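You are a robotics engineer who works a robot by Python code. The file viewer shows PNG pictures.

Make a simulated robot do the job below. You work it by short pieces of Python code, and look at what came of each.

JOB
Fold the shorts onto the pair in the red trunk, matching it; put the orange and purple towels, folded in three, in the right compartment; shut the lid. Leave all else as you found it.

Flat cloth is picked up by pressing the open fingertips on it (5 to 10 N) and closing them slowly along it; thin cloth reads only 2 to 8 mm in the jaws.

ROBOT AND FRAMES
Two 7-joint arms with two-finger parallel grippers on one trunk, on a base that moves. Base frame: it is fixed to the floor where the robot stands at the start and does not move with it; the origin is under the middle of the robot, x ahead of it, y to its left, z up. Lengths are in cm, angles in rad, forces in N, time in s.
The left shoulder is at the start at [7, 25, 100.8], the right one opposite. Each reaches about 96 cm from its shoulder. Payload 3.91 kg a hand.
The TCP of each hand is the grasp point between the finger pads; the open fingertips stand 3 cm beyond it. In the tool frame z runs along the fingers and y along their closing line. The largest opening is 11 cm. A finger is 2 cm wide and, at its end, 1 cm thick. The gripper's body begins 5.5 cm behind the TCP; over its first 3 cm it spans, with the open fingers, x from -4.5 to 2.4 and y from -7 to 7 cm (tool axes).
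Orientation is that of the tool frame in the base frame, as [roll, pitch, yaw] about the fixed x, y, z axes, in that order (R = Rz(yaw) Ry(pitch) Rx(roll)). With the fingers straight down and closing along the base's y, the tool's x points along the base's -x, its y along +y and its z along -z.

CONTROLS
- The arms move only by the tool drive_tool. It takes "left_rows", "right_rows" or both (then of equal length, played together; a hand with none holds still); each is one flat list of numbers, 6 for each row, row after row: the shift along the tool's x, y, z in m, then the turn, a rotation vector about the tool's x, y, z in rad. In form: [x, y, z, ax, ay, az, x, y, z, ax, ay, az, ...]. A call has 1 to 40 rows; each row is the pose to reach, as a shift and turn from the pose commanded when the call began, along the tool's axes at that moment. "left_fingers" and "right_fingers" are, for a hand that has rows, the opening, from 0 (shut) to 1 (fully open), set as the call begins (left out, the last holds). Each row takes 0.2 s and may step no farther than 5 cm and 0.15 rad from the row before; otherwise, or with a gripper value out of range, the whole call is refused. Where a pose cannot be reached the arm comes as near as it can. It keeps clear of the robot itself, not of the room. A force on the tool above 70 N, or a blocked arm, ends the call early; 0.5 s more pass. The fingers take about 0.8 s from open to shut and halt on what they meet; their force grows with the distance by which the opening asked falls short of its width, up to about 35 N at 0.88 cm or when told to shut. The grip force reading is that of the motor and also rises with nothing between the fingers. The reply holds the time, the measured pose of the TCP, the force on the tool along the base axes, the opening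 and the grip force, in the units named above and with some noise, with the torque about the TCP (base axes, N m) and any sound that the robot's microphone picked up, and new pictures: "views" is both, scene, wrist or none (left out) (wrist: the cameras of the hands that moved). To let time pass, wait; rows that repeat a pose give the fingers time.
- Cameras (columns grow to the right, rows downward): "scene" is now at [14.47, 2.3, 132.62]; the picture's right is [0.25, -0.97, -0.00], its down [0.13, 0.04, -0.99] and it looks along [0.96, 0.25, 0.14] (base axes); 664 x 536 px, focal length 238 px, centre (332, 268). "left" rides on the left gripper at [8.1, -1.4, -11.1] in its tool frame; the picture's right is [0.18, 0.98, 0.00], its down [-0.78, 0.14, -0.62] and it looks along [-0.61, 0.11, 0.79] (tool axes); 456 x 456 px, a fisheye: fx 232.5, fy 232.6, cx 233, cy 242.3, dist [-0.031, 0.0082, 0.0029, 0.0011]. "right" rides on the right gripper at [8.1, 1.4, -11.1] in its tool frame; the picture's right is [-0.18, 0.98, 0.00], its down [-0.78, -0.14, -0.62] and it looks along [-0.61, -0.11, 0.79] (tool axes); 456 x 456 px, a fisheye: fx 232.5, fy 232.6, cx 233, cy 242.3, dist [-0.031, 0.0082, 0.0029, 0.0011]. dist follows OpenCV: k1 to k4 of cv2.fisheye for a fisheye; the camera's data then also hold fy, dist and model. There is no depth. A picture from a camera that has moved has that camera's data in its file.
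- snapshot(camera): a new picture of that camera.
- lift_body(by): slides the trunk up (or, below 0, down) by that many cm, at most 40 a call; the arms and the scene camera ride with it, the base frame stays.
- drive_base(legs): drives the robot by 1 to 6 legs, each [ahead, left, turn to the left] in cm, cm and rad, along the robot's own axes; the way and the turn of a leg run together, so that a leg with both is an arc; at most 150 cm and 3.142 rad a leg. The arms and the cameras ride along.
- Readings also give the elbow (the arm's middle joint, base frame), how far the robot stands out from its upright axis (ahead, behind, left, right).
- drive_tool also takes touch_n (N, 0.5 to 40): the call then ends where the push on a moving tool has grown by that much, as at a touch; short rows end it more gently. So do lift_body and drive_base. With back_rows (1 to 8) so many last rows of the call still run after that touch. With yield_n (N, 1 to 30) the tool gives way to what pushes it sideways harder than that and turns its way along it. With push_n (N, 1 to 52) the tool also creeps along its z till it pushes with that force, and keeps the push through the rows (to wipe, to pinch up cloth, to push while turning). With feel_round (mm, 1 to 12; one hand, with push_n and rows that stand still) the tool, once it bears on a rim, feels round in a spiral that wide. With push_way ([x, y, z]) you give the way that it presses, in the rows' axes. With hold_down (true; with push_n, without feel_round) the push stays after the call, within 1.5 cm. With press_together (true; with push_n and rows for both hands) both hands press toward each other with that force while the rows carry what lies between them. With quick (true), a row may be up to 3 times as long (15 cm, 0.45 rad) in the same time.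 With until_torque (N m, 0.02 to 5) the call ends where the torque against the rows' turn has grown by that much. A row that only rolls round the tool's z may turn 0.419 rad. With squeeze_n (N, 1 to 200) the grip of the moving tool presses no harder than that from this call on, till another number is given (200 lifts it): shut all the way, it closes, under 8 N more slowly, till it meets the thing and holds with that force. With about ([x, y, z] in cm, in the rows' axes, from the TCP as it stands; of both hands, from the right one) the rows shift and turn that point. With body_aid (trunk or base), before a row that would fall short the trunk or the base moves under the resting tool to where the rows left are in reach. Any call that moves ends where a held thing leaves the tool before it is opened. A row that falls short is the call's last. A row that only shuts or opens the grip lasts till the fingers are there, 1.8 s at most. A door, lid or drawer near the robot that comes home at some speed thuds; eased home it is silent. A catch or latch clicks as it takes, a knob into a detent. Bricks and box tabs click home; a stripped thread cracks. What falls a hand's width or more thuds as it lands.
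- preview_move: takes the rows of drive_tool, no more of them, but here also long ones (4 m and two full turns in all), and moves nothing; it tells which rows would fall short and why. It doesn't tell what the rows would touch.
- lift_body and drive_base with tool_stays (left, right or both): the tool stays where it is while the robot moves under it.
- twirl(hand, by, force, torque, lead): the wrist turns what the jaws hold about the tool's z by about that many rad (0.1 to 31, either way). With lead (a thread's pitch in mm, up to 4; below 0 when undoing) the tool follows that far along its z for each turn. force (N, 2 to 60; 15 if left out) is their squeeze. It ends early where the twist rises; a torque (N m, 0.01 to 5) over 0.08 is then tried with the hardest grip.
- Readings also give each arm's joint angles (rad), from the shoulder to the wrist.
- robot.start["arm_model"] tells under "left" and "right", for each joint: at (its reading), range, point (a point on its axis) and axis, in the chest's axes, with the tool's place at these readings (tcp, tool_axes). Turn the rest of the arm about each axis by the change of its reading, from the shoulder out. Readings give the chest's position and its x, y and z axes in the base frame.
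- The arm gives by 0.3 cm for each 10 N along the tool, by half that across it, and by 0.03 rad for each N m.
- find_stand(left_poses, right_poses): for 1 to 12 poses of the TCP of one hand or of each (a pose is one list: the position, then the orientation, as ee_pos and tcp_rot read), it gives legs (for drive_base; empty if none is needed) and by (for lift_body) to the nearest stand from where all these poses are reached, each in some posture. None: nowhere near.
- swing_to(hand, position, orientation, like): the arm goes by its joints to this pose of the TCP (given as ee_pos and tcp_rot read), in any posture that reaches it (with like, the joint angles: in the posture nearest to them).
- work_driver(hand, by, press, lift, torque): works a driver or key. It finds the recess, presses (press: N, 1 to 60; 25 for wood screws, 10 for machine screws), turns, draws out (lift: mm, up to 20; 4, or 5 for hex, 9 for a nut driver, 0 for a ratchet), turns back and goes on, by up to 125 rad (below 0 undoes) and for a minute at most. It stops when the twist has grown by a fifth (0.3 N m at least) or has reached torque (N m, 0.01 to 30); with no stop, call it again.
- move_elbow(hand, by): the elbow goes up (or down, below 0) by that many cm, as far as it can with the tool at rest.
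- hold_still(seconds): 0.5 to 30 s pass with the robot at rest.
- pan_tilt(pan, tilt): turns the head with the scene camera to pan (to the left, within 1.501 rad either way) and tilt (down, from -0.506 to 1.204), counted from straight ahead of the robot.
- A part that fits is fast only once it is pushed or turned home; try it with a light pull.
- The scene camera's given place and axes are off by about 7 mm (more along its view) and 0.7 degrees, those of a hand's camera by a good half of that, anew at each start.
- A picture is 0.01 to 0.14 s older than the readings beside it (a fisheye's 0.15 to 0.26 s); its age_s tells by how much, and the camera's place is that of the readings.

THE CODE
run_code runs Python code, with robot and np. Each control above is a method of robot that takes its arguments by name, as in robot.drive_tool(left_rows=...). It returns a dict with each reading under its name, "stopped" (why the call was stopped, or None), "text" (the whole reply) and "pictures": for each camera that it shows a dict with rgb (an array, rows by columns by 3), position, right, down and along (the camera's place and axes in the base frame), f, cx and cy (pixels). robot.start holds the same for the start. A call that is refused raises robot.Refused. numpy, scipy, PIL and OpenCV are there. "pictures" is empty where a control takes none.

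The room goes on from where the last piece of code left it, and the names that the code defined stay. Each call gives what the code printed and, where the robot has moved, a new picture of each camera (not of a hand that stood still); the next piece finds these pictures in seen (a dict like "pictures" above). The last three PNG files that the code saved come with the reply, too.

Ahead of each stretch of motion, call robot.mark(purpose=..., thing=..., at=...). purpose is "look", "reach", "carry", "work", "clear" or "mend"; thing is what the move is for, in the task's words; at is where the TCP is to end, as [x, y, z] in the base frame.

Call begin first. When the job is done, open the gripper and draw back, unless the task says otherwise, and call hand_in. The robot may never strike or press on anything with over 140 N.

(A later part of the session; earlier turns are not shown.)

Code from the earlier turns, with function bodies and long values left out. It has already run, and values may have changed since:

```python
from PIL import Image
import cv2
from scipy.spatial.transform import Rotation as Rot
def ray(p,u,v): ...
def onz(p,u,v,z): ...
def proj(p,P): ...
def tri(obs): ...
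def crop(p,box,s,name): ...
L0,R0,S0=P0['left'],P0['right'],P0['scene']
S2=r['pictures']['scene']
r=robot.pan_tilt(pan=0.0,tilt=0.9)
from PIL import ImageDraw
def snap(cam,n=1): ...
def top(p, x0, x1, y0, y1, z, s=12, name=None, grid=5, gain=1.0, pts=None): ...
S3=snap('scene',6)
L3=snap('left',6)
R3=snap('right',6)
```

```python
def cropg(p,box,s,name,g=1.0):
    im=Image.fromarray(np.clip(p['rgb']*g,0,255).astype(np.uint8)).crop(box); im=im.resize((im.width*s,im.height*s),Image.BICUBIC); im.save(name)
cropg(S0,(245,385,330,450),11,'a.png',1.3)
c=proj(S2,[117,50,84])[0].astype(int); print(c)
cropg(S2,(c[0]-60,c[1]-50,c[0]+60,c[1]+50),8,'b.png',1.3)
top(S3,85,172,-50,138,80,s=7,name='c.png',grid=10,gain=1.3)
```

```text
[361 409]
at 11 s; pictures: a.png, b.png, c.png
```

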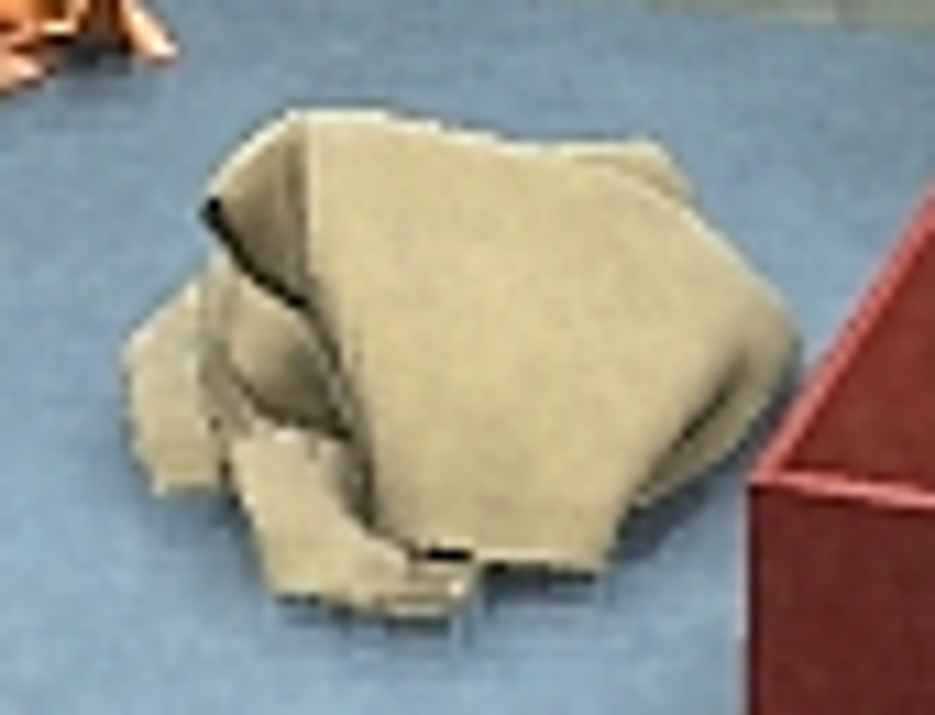

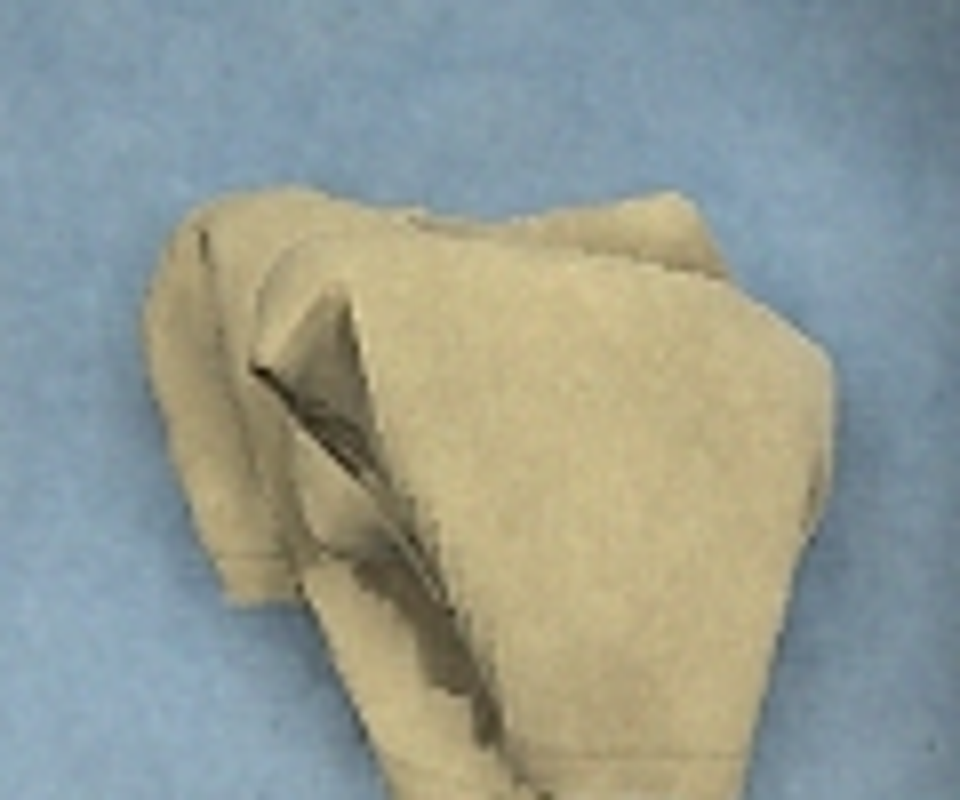

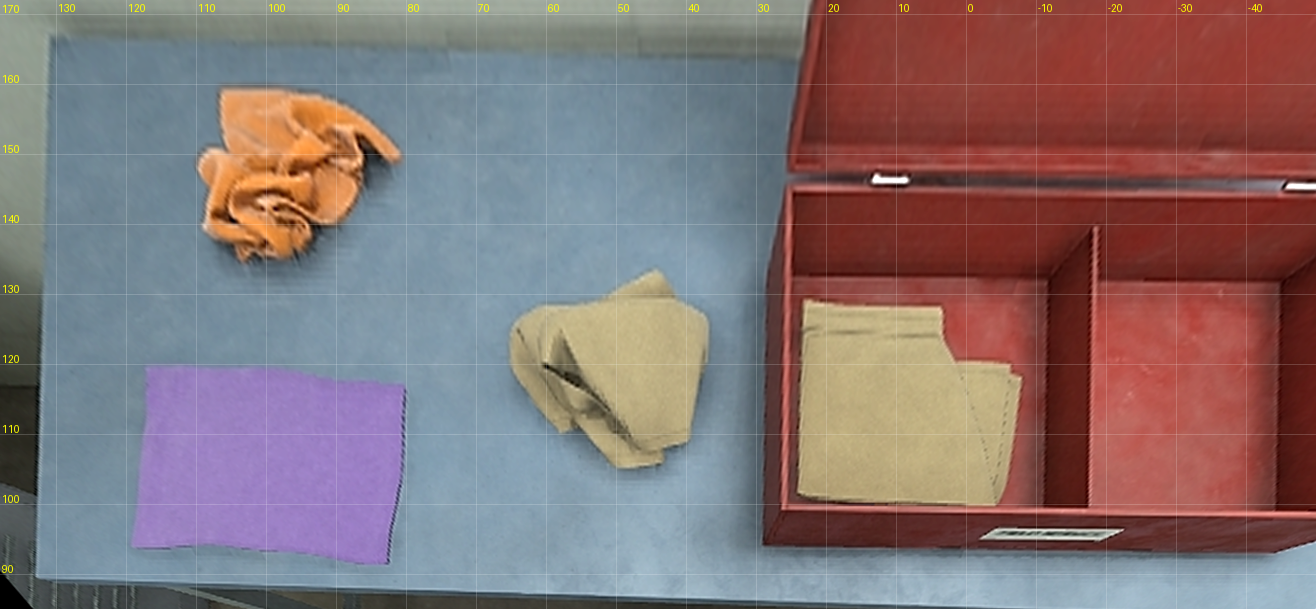

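```python
from scipy.spatial.transform import Slerp
from scipy.interpolate import PchipInterpolator
RD=np.array([[-1,0,0],[0,1,0],[0,0,-1.]])
def D(yaw=0,lean=0,dirn=0):
    """fingers down, turned by yaw (deg) about z; then fingertips leaned by lean (deg) toward compass direction dirn (deg, 0=+x, 90=+y)"""
    a=np.radians(dirn); ax=np.array([np.sin(a),-np.cos(a),0])
    return Rot.from_rotvec(ax*np.radians(lean)).as_matrix()@Rot.from_euler('z',np.radians(yaw)).as_matrix()@RD
ST={'r':r}
def pose(h):
    q=ST['r']; return np.array(q[h+'_ee_pos'],float),Rot.from_euler('xyz',q[h+'_tcp_rot']).as_matrix()
def tip(h):
    p,R=pose(h); return p+3*R[:,2]
def curve(h,wps,smooth=True):
    p0,R0=pose(h); Ps=[p0];Rs=[R0]
    for w in wps:
        Ps.append(np.array(w[0],float)); Rs.append(Rs[-1] if len(w)<2 or w[1] is None else w[1])
    Ps=np.array(Ps); RR=Rot.from_matrix(np.array(Rs))
    seg=np.maximum(np.linalg.norm(np.diff(Ps,axis=0),axis=1),(RR[:-1].inv()*RR[1:]).magnitude()*33.0)
    return Ps,RR,np.maximum(seg,1e-3),p0,R0
def build(L=None,R=None,v=20.,ease=True,hold=0,n=None,smooth=True,quick=False):
    C={h:curve(h,w) for h,w in (('left',L),('right',R)) if w is not None}
    same=len(C)==2 and len(L)==len(R)
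    if same:
        sg=np.maximum(C['left'][2],C['right'][2])
    tot=max((sg.sum() if same else c[2].sum()) for c in C.values())
    N=n or max(1,int(np.ceil(tot/(v*0.2)))+(2 if ease else 0))
    lim=3 if quick else 1
    while True:
        t=np.arange(1,N+1)/N
        if ease and N>3:
            w=np.ones(N); k=min(3,N//2)
            for i in range(k): w[i]=w[-1-i]=(i+1)/(k+1)
            t=np.cumsum(w)/w.sum()
        out={};ok=True
        for h,(Ps,RR,seg,p0,R0) in C.items():
            s=np.r_[0,np.cumsum(sg if same else seg)]; s=s/s[-1]; tt=np.clip(t,0,1)
            P=PchipInterpolator(s,Ps)(tt) if smooth else np.stack([np.interp(tt,s,Ps[:,i]) for i in range(3)],1)
            Q=Slerp(s,RR)(tt)
            dp=(P-p0)@R0/100; dr=(Rot.from_matrix(R0).inv()*Q)
            PP=np.vstack([p0,P]); QQ=Rot.concatenate([Rot.from_matrix(R0),Q])
            if np.linalg.norm(np.diff(PP,axis=0),axis=1).max()>4.9*lim or (QQ[:-1].inv()*QQ[1:]).magnitude().max()>0.147*lim: ok=False
            rows=np.hstack([dp,dr.as_rotvec()])
            if hold: rows=np.vstack([rows]+[rows[-1:]]*hold)
            out[h+'_rows']=rows
        if ok: break
        N+=1
    return out
def brief(q):
    for h in('left','right'):
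        p,R=pose(h)
        print(h,p,'z',R[:,2],'y',R[:,1],'F',q[h+'_force'],'w',q[h+'_gripper_width'],'j',np.array(q[h+'_joint angles']),'el',q[h+'_elbow'])
    print('t',q['time_s'],'stopped',q['stopped'],'base',q['robot x, y, heading'],'chest z',q['chest position'][2])
    extra=[l for l in q['text'].split('\n') if not l.startswith(('time_s','left_','right_','trunk travel','robot x','stands out','chest ','head pan'))]
    if extra: print(extra)
def pv(L=None,R=None,**k):
    o=build(L,R,**k)
    for h in o:
        if len(o[h])>40: o[h]=o[h][np.linspace(0,len(o[h])-1,40).round().astype(int)]
    q=robot.preview_move(**{a:b.ravel().tolist() for a,b in o.items()})
    print(q['text'] if isinstance(q,dict) else q)
def mv(L=None,R=None,lf=None,rf=None,v=20.,ease=True,hold=0,n=None,smooth=True,show=True,**k):
    o=build(L,R,v,ease,hold,n,smooth,k.get('quick',False))
    N=len(next(iter(o.values())))
    assert N<=40,N
    a={h:b.ravel().tolist() for h,b in o.items()}
    if lf is not None: a['left_fingers']=lf
    if rf is not None: a['right_fingers']=rf
    q=robot.drive_tool(**a,**k); ST['r']=q
    if show: brief(q)
    return q
def do(name,**k):
    q=getattr(robot,name)(**k); ST['r']=q; brief(q); return q
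def uv(p,x,y,z): return proj(p,[x,y,z])[0]
def tri_top(obs):
    return tri([(p,*uv(p,*P)) for p,P in obs])
print(tri_top([(S3,(106.6,39.7,84)),(L3,(109,39.8,84)),(R3,(108.2,39,84))]))
print(tri_top([(S3,(121.8,57,84)),(L3,(117.3,54.5,84)),(R3,(118,59,84))]))
print(tri_top([(S3,(107.8,57,84)),(L3,(110,56.8,84)),(R3,(109,56.3,84))]))
print(tri_top([(S3,(103.8,43.2,84)),(L3,(106,43.4,84)),(R3,(105.3,42.8,84))]))
for yaw in (90,-90,0):
    print(yaw); pv(R=[((105,35,120),D(yaw/2)),((110,42,84),D(yaw))])
print(robot.preview_move(right_rows=[0,0,0.1,0,0,0]))
```

```text
(array([108.93,  39.45,  80.51]), [0.3264421984882362, 0.5414739887743772, 0.27866749502291827])
(array([115.56,  55.16,  92.2 ]), [0.2448807559176599, 0.3562019598880496, 0.27430977880762597])
(array([109.76,  57.27,  81.21]), [0.47340666439675594, 0.7314590048219146, 0.2734741615697618])
(array([105.81,  43.23,  80.91]), [0.33233486688875097, 0.5066620495949384, 0.3361895248841764])
90
right hand would fall short: row 18, 19, 20, 21, 22 (row 18: joint 7 at its end (1 is at the shoulder); short by 2.1 cm and 0.052 rad; another posture of the arm reaches the last pose; with body_aid the robot looks for a place from which the rows are in reach)
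-90
every row is in reach
0
every row is in reach
{'stopped': None, 'text': 'every row is in reach', 'every row is in reach': '', 'pictures': {}}
at 11 s; pictures: scene
```

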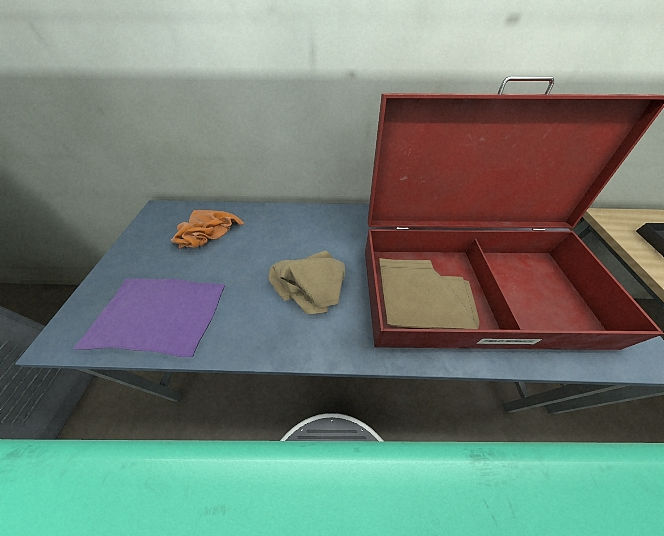

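```python
robot.mark(purpose="reach", thing="shorts", at=[110.5,41.3,83])
q=mv(R=[((105,35,125),D(-55)),((110.5,41.3,97),D(-90))],rf=0.6,v=22,views='both')
Rr=snap('right',3); crop(Rr,(0,0,456,456),2,'a.png')
```

```text
left [109.93  60.14 158.48] z [ 0. -0. -1.] y [ 0.01  1.   -0.  ] F [-0.3, -0.1, -0.6] w 11.02 j [ 2.74  0.27 -2.37  1.07 -0.5   1.89 -2.63] el [78.71, 76.21, 164.02]
right [110.36  41.3   97.15] z [-0.  0. -1.] y [ 1.  0. -0.] F [-0.1, 0.2, 0.0] w 6.6 j [ 1.84  0.14 -2.25  1.65 -1.29  0.93 -0.25] el [100.61, 12.7, 138.2]
t 15.7 stopped None base [55.17, 41.92, -0.004] chest z 128.7
["right joints allow a turn about the tool's z of: [3.491, -2.793]"]
at 16 s; pictures: scene, right, a.png
```

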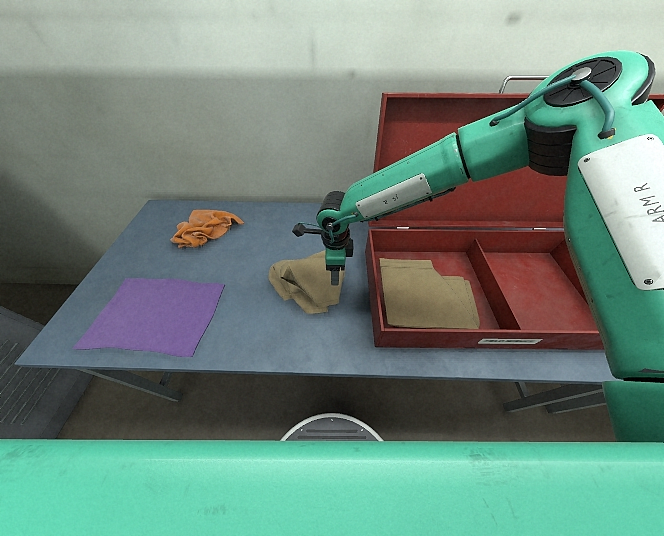

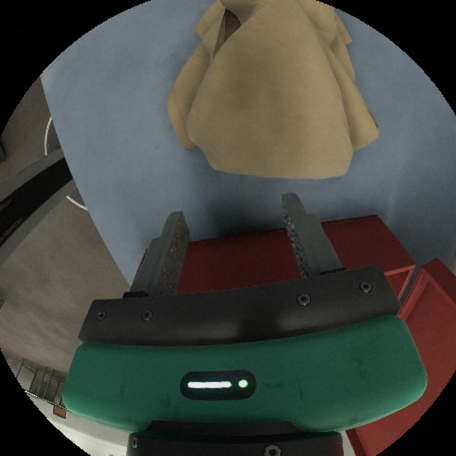

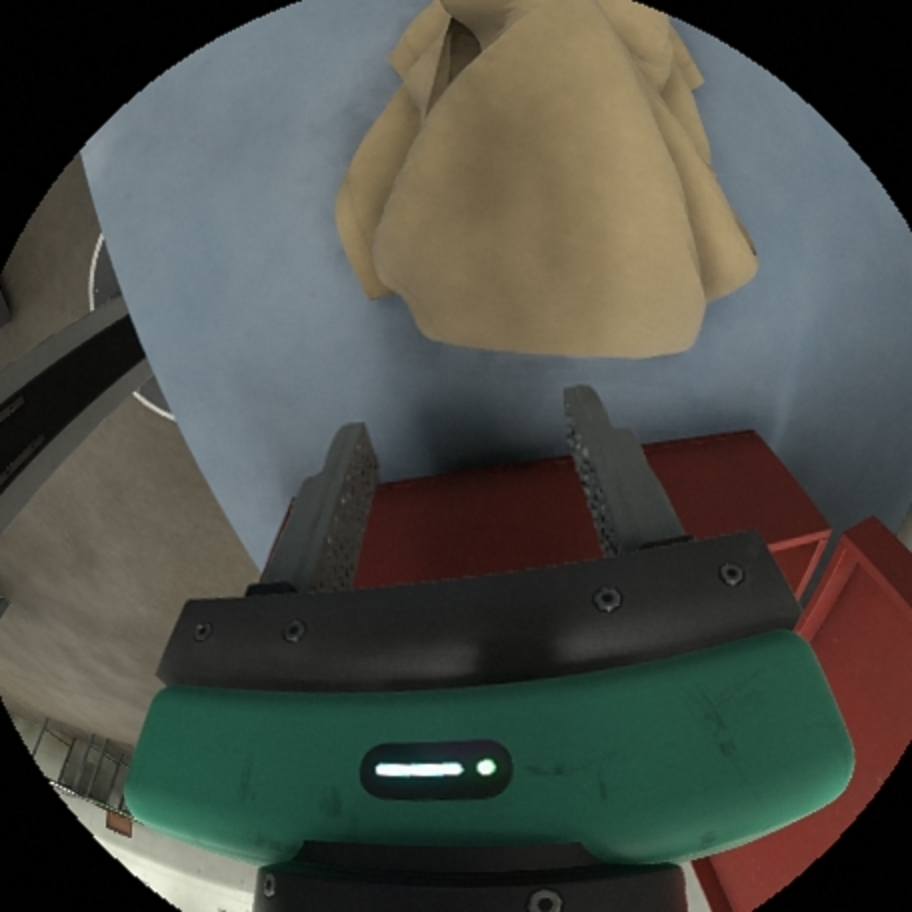

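```python
q=mv(R=[((110.5,41.3,87),D(-90))],v=20,show=False)
q=mv(R=[((110.5,41.3,81.5),D(-90))],v=3,ease=False,touch_n=5)
```

```text
left [109.91  60.13 158.33] z [ 0. -0. -1.] y [ 0.01  1.   -0.  ] F [0.2, -0.3, -0.4] w 11.02 j [ 2.74  0.27 -2.37  1.08 -0.5   1.89 -2.63] el [78.69, 76.29, 164.11]
right [110.54  41.34  83.98] z [ 0.01 -0.   -1.  ] y [ 1.   -0.    0.01] F [-0.2, -0.5, 3.8] w 6.6 j [ 1.51  0.14 -2.2   1.47 -1.58  0.93 -0.21] el [101.59, 12.82, 125.3]
t 19.2 stopped stopped in row 7 (right hand): the force on the tool changed by as much as was asked; the commanded pose now lies on the row's line, as far along as the tool got base [55.17, 41.92, -0.004] chest z 128.81
["right joints allow a turn about the tool's z of: [3.142, -2.618]", "stopped in row 7 (right hand): the force on the tool changed by as much as was asked; the commanded pose now lies on the row's line, as far along as the tool got"]
at 19 s; pictures: scene, right
```

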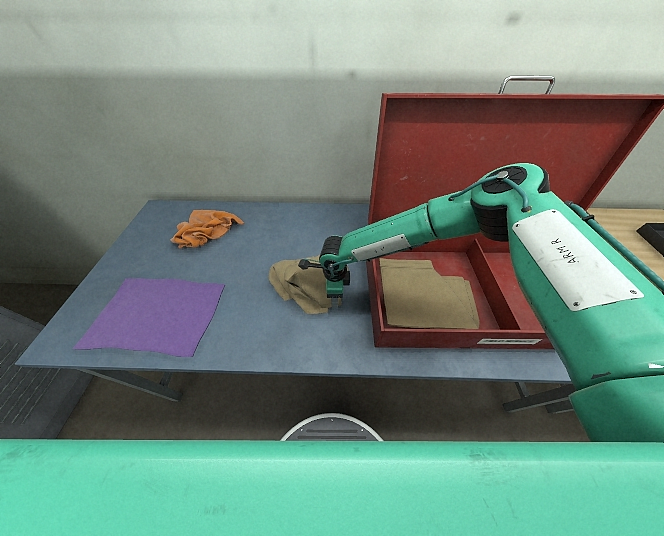

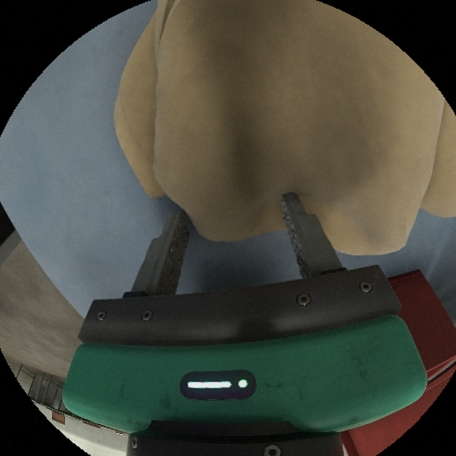

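```python
def still(hs,n,f=None,**k):
    a={}
    for h in hs:
        a[h+'_rows']=[0.0]*6*n
        if f is not None: a[h+'_fingers']=f
    q=robot.drive_tool(**a,**k); ST['r']=q; return q
q=still(['right'],7,0.0,push_n=7); brief(q); print(q['right_finger_force'])
```

```text
left [109.87  60.13 158.35] z [ 0.01 -0.   -1.  ] y [ 0.  1. -0.] F [0.1, -0.2, -0.4] w 11.02 j [ 2.74  0.27 -2.37  1.08 -0.5   1.89 -2.63] el [78.69, 76.29, 164.11]
right [110.52  41.34  83.59] z [ 0.01  0.   -1.  ] y [1.   0.   0.01] F [0.8, 0.0, 6.9] w 0.48 j [ 1.5   0.14 -2.2   1.47 -1.59  0.92 -0.21] el [101.6, 12.79, 125.0]
t 22.6 stopped None base [55.17, 41.92, -0.004] chest z 128.81
["right joints allow a turn about the tool's z of: [3.142, -2.618]"]
24.1
at 23 s; pictures: scene, right
```

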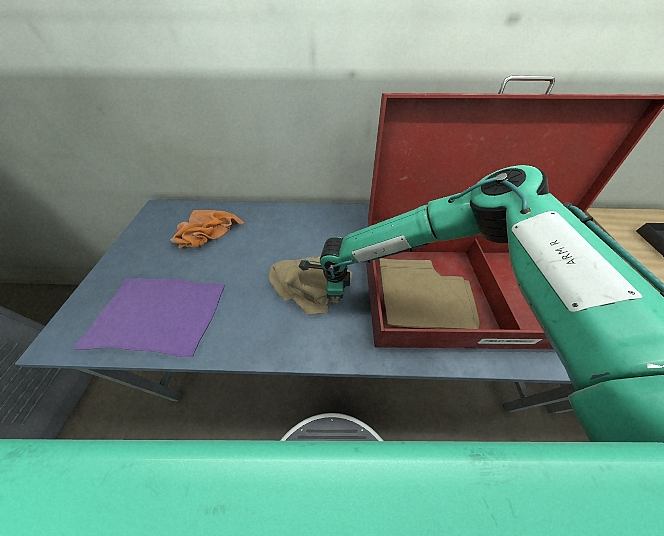

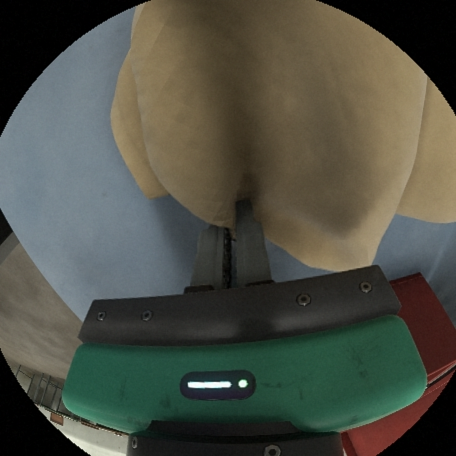

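```python
Lw=[((108,75,150),D(-30)),((110,84,138),D(-60,15,-90)),((112,84,125),D(-90,35,-90))]
Rw=[((112,44,105),D(-90)),((114,49,130),D(-90)),((114,52,152),D(-90))]
pv(Lw,Rw)
robot.mark(purpose="work", thing="shorts", at=[114,52,152])
q=mv(Lw,Rw,v=20,views='both')
```

```text
left hand would fall short: row 7, 8, 9, 10, 11, 12, 13, 14, 15, 16, 17, 18, 19, 20 (row 7: joint 6, 7 at its end (1 is at the shoulder); short by 0.5 cm and 0.017 rad; another posture of the arm reaches the last pose; with body_aid the robot looks for a place from which the rows are in reach)
left [107.82  74.99 149.91] z [ 0.01 -0.01 -1.  ] y [ 0.5   0.87 -0.  ] F [-0.1, -0.4, -0.6] w 11.02 j [ 2.51  0.79 -1.89  1.42 -0.97  2.01 -3.  ] el [80.19, 93.89, 151.99]
right [112.27  44.22 105.53] z [-0.01 -0.   -1.  ] y [ 1.    0.   -0.01] F [-0.1, 0.0, -0.8] w 0.48 j [ 1.81  0.18 -1.98  1.58 -1.32  1.21 -0.28] el [100.6, 11.2, 137.4]
t 25.3 stopped None base [55.17, 41.92, -0.004] chest z 128.63
['left hand out of reach, approached as far as the arm can: row 7 (row 7: joint 6, 7 at its end (1 is at the shoulder); short by 0.5 cm and 0.017 rad)', "left joints allow a turn about the tool's z of: [0.0, -6.283]", "right joints allow a turn about the tool's z of: [3.665, -2.618]"]
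at 26 s; pictures: scene, right, left
```

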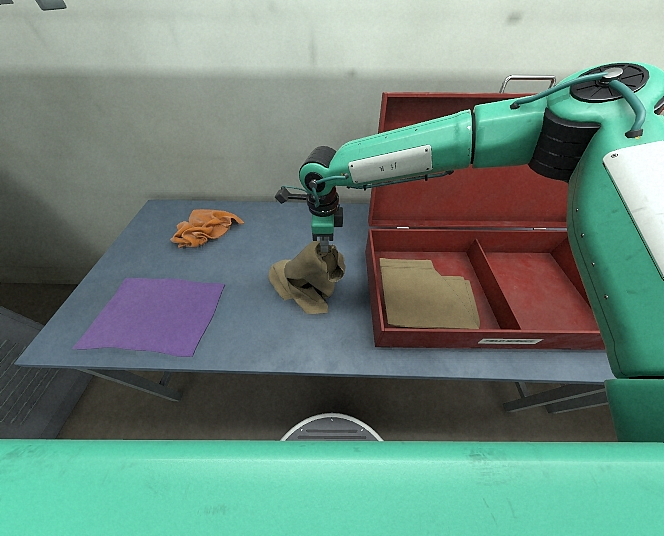

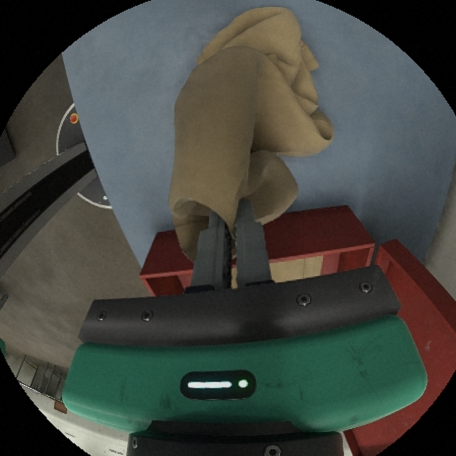

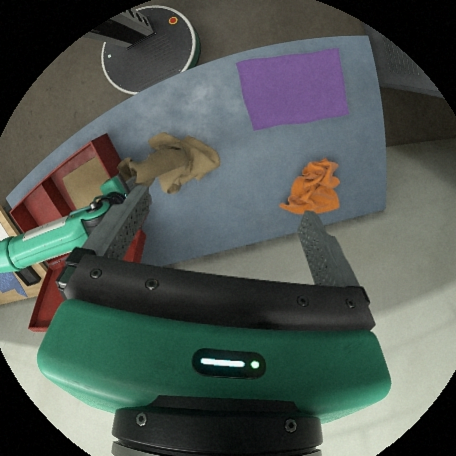

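```python
def chk(o):
    oo={h:(b if len(b)<=40 else b[np.linspace(0,len(b)-1,40).round().astype(int)]) for h,b in o.items()}
    return robot.preview_move(**{a:b.ravel().tolist() for a,b in oo.items()})['text']
def mv(L=None,R=None,lf=None,rf=None,v=20.,ease=True,hold=0,n=None,smooth=True,show=True,force=False,**k):
    o=build(L,R,v,ease,hold,n,smooth,k.get('quick',False))
    N=len(next(iter(o.values())))
    assert N<=40,N
    if not force:
        t=chk(o)
        if 'fall short' in t: raise RuntimeError(t)
    a={h:b.ravel().tolist() for h,b in o.items()}
    if lf is not None: a['left_fingers']=lf
    if rf is not None: a['right_fingers']=rf
    q=robot.drive_tool(**a,**k); ST['r']=q
    if show or q['stopped']: brief(q)
    return q
Lw=[((108,82,138),D(20,10,-90)),((110,86,125),D(70,30,-90))]
Rw=[((114,49,130),D(-90)),((114,52,152),D(-90))]
q=mv(Lw,Rw,v=20,views='both')
S=snap('scene',4); cropg(S,(200,0,440,330),3,'a.png',1.3)
```

```text
left [110.01  85.89 125.05] z [-0.   -0.5  -0.87] y [-0.94  0.3  -0.17] F [-0.4, -0.1, 0.2] w 11.02 j [ 2.29  1.25 -2.14  1.59 -0.86  1.52 -1.61] el [73.88, 104.21, 137.28]
right [114.    51.93 151.9 ] z [-0.01 -0.   -1.  ] y [ 1.    0.   -0.01] F [0.0, 0.2, -2.2] w 0.48 j [ 2.32 -0.23 -1.77  0.54 -0.85  2.   -0.72] el [90.4, 27.8, 154.6]
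t 31.1 stopped None base [55.17, 41.92, -0.004] chest z 128.65
["left joints allow a turn about the tool's z of: [1.396, -4.712]", "right joints allow a turn about the tool's z of: [3.491, -2.269]"]
at 33 s; pictures: scene, right, left, a.png
```

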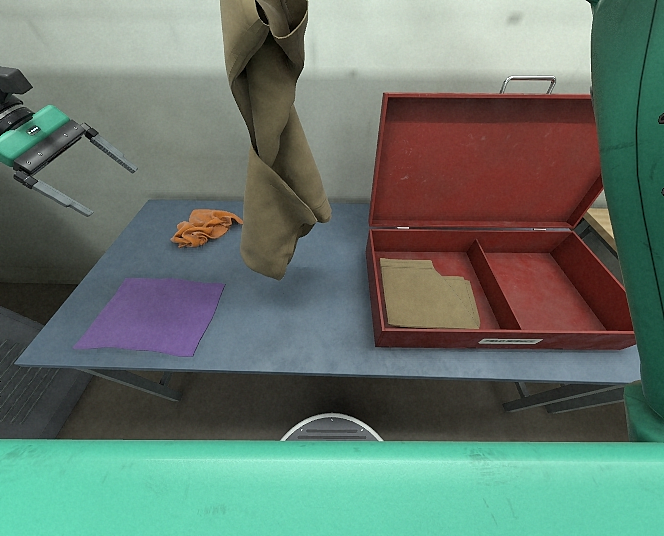

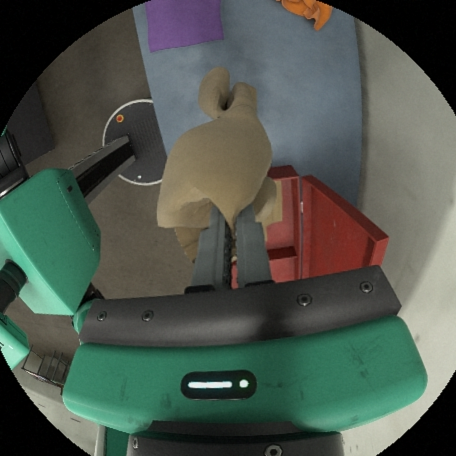

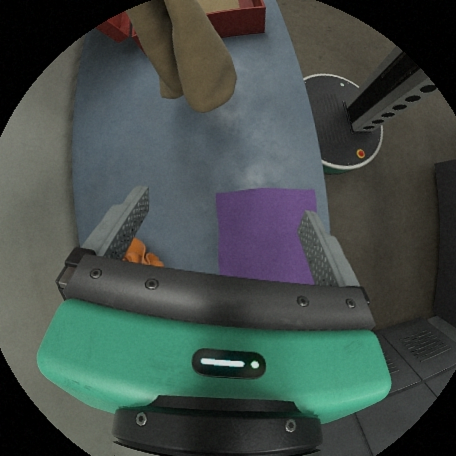

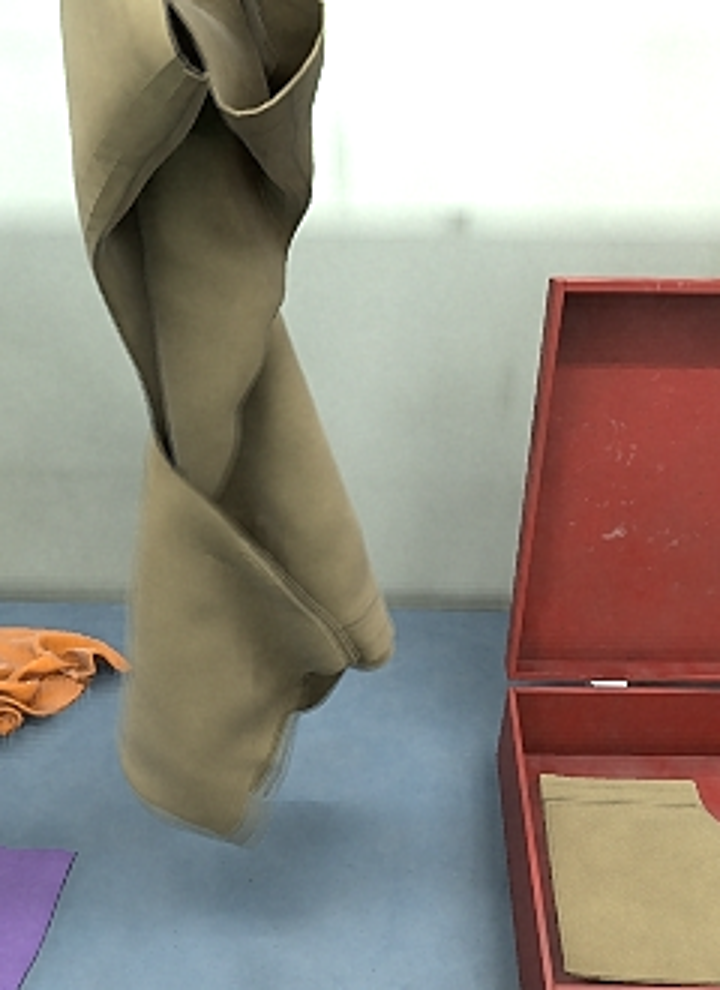

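```python
robot.mark(purpose="look", thing="shorts", at=[114,52,152])
q=do('pan_tilt',pan=0.2,tilt=0.5)
S4=snap('scene',5); L4=snap('left',4); R4=snap('right',4)
cropg(S4,(240,110,430,400),4,'a.png',1.5)
cropg(L4,(110,0,290,130),6,'b.png',1.5)
cropg(R4,(130,40,320,280),4,'c.png',1.5)
```

```text
left [109.96  85.89 125.07] z [-0.   -0.5  -0.86] y [-0.94  0.3  -0.17] F [-0.2, 0.0, 0.4] w 11.02 j [ 2.29  1.25 -2.14  1.6  -0.86  1.52 -1.6 ] el [73.81, 104.2, 137.31]
right [114.01  52.04 151.88] z [-0.01 -0.   -1.  ] y [ 1.    0.   -0.01] F [0.0, 0.2, -2.3] w 0.48 j [ 2.32 -0.23 -1.77  0.54 -0.85  2.   -0.72] el [90.4, 27.8, 154.6]
t 34.1 stopped None base [55.17, 41.92, -0.004] chest z 128.65
at 35 s; pictures: scene, a.png, b.png, c.png
```

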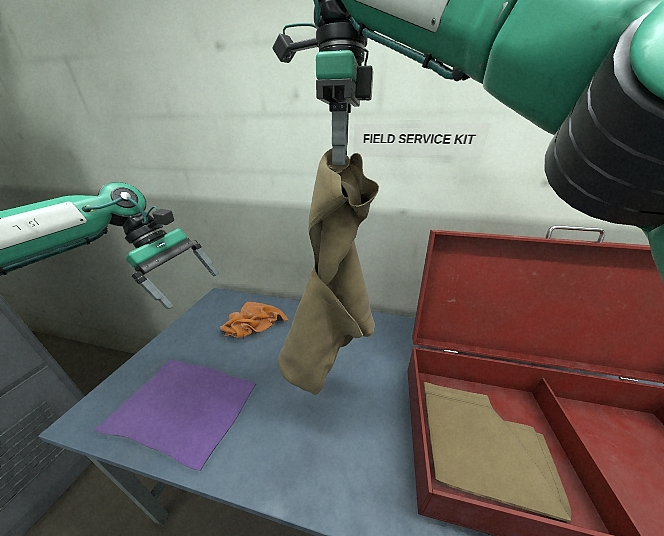

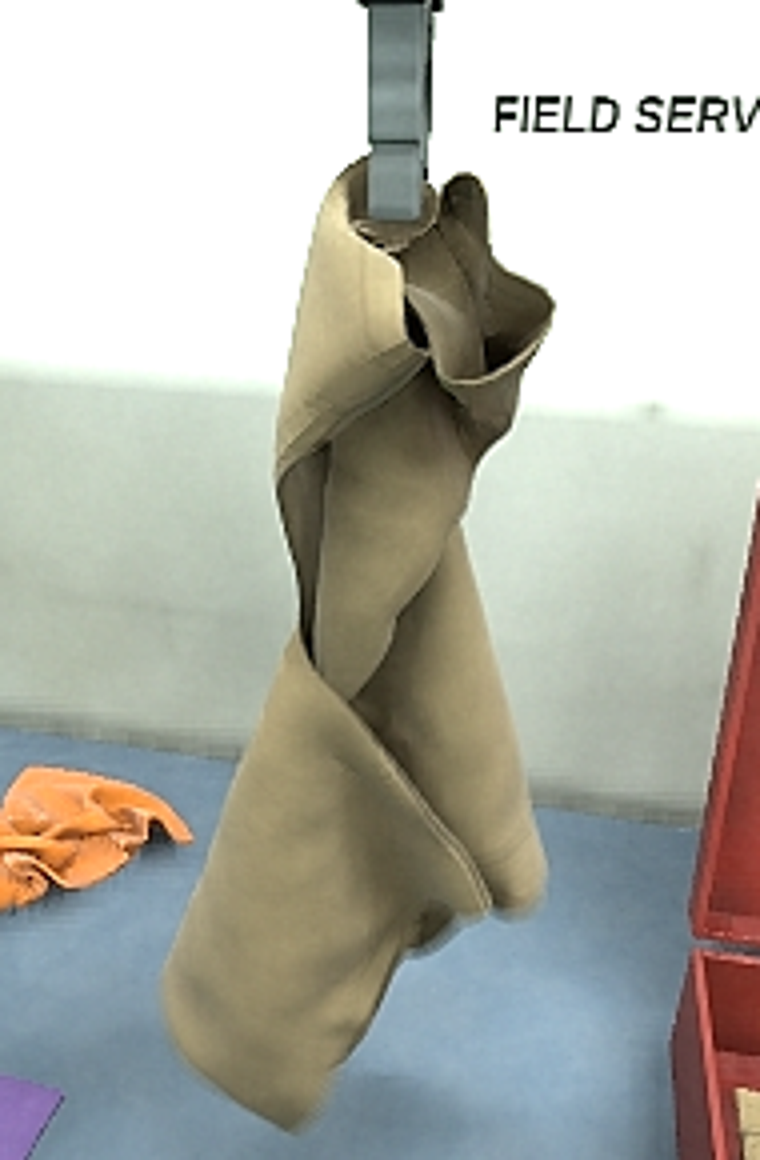

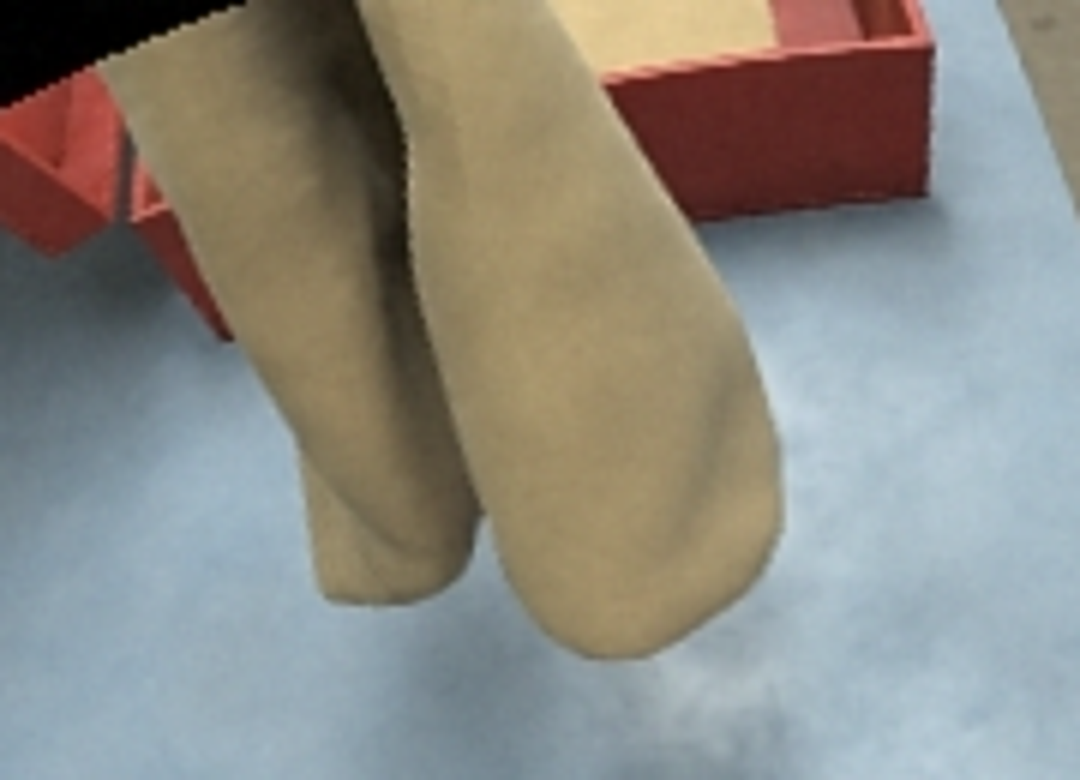

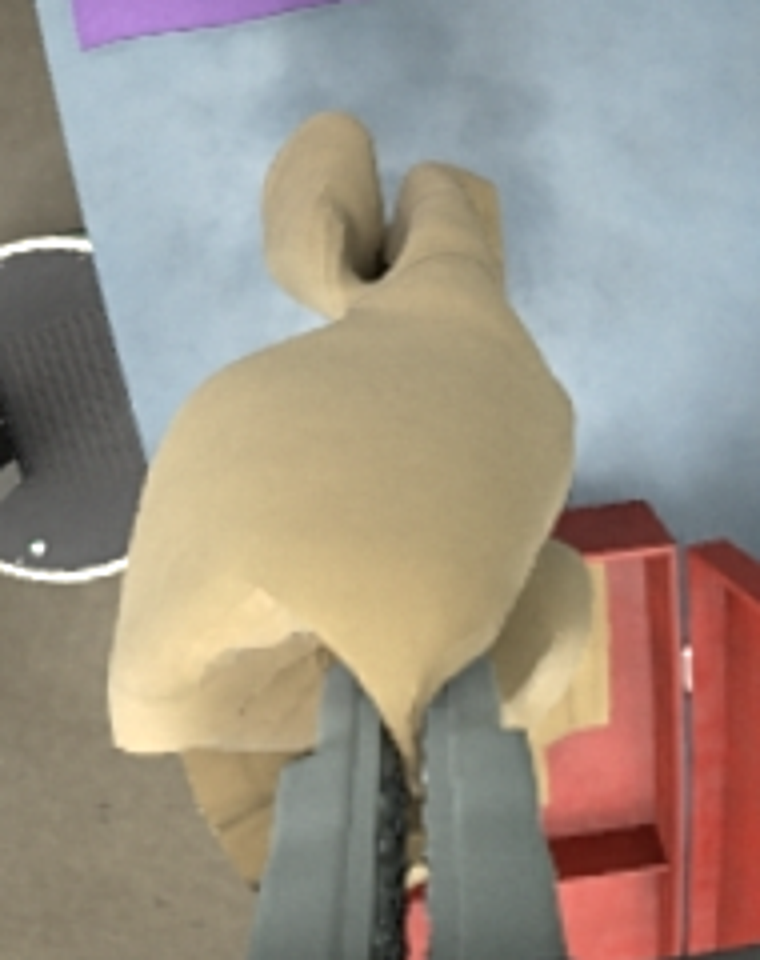

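```python
X,e=tri([(L4,164.2,100),(R4,253.75,86.25)]); print('waist corner',X,e,proj(S4,X))
X2,e=tri([(L4,110+620/6,655/6),(R4,130+330/4,40+115/4)]); print('leg lobe',X2,e,proj(S4,X2))
for x in (112,116,120,124):
    d=ray(S4,240+535/4,110+910/4); P=S4['position']+d*(x-S4['position'][0])/d[0]; print(P,proj(L4,P),proj(R4,P))
S4=snap('scene',1); L4b=snap('left',1); R4b=snap('right',1)
cropg(S4,(270,280,390,400),8,'a.png',1.7)
cropg(L4b,(130,30,250,130),8,'b.png',1.7)
cropg(R4b,(180,55,280,140),10,'c.png',1.5)
```

```text
waist corner [121.14  60.59  99.97] [0.479097545349849, 0.4790975453498414] [[311.72 338.79]]
leg lobe [111.91  66.88 103.13] [0.3734803460425194, 0.3734803460424984] [[279.65 351.76]]
[112.    42.54 113.14] [[189.47 -16.95]] [[232.34 169.08]]
[116.    42.39 109.22] [[173.37   2.71]] [[249.01 161.62]]
[120.    42.23 105.29] [[160.    20.57]] [[263.66 155.33]]
[124.    42.07 101.37] [[148.91  36.69]] [[276.51 150.01]]
at 35 s; pictures: a.png, b.png, c.png
```

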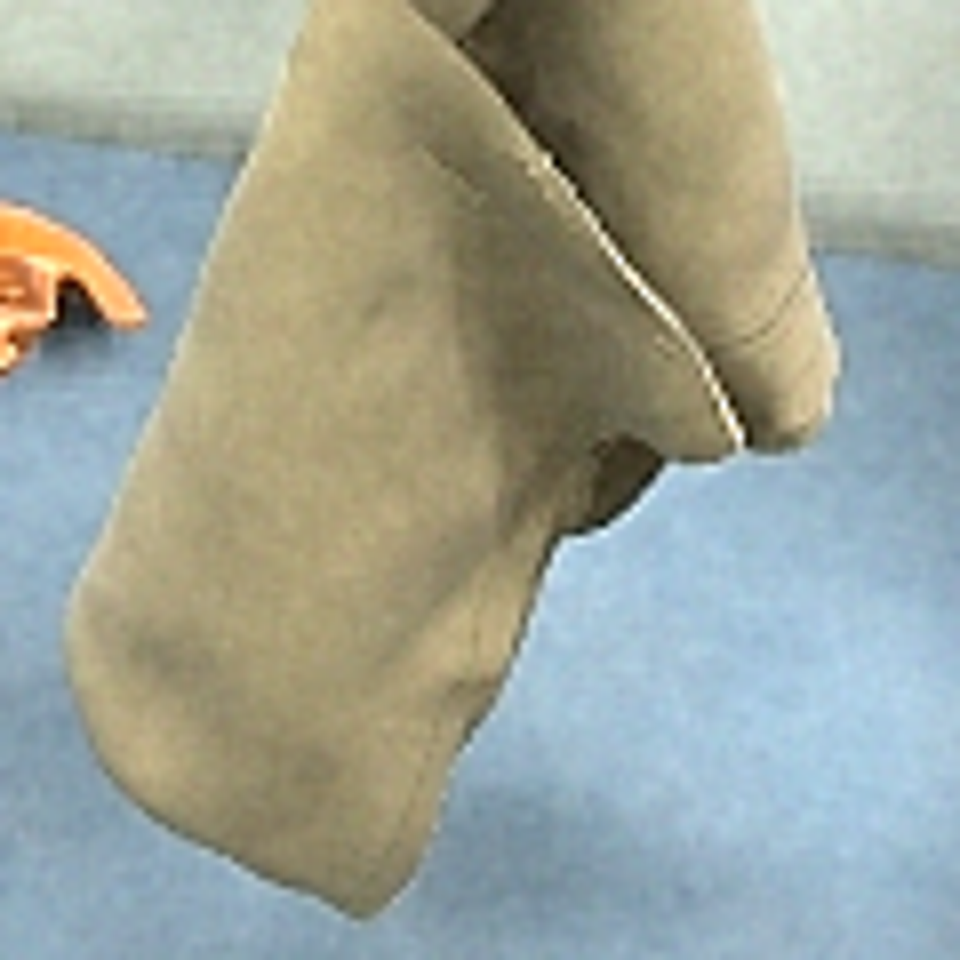

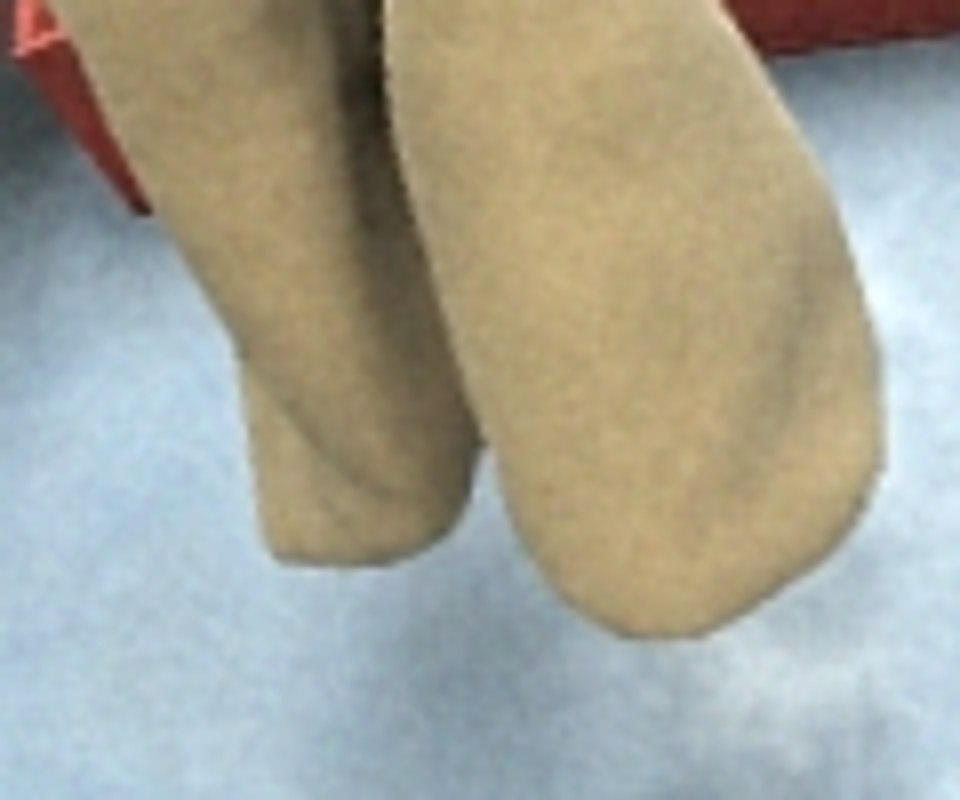

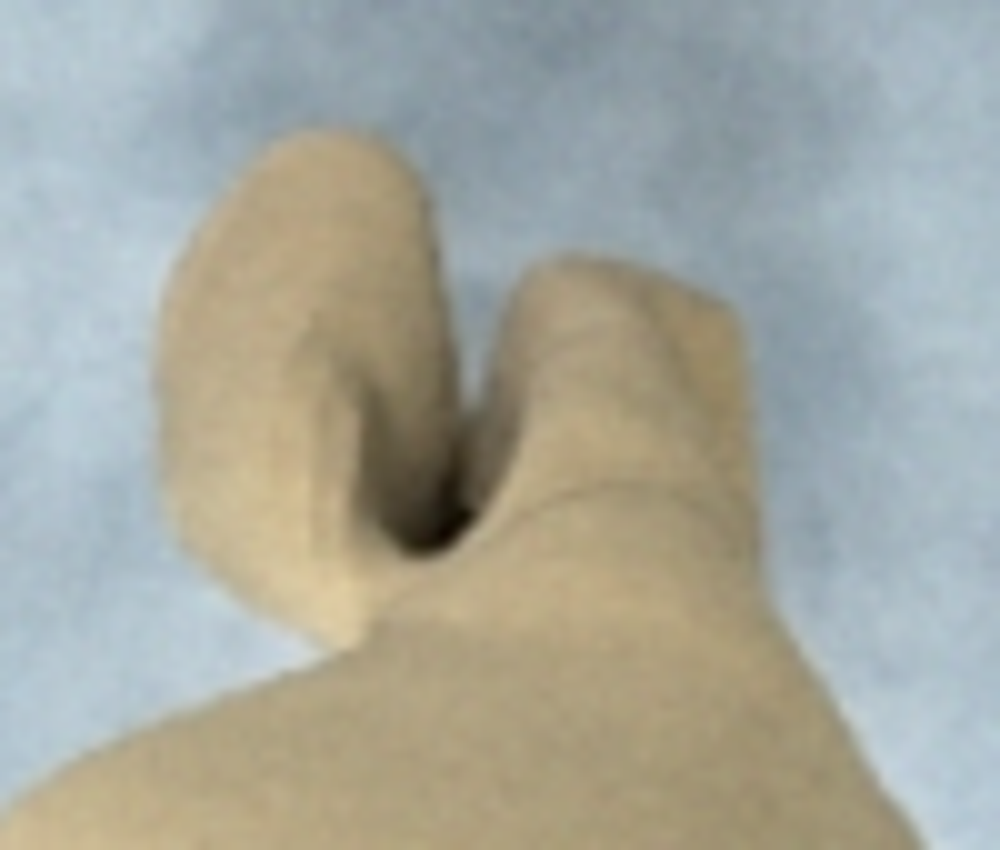

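```python
RA=D(90,95,-90)
w=[((117,82,110),D(85,65,-90)),((120.5,74,101),RA)]
pv(L=w+[((120.5,60,102),RA)])
pv(L=[((117,82,110),D(85,65,-90)),((120.5,74,99),D(90,105,-90)),((120.5,60,102),D(90,105,-90))])
```

```text
every row is in reach
every row is in reach
at 35 s; pictures: scene
```

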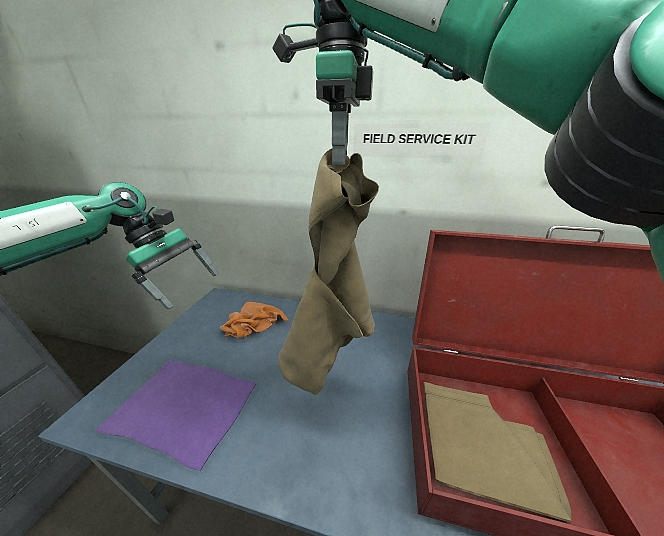

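```python
robot.mark(purpose="reach", thing="shorts (waistband corner)", at=[120.5,60,102])
RA=D(85,100,-95)
q=mv(L=[((118,82,110),D(82,65,-92)),((122,74,100),RA)],lf=0.55,v=20,views='both')
L5=snap('left',3); R5=snap('right',3); S5=snap('scene',3)
cropg(L5,(100,0,360,260),4,'a.png',1.5)
cropg(R5,(170,20,310,140),7,'b.png',1.5)
```

```text
left [121.92  74.08  99.95] z [-0.08 -0.98  0.17] y [-1.    0.09 -0.  ] F [-1.3, -0.5, -0.9] w 6.05 j [ 1.2   0.7  -1.86  0.74  0.32  1.72 -2.13] el [91.6, 91.19, 116.61]
right [113.96  52.01 151.9 ] z [-0.01 -0.   -1.  ] y [ 1.    0.   -0.01] F [0.0, 0.2, -2.4] w 0.48 j [ 2.32 -0.23 -1.77  0.54 -0.85  2.   -0.72] el [90.4, 27.8, 154.6]
t 38.5 stopped None base [55.17, 41.92, -0.004] chest z 128.56
["left joints allow a turn about the tool's z of: [0.873, -5.236]"]
at 39 s; pictures: scene, left, a.png, b.png
```

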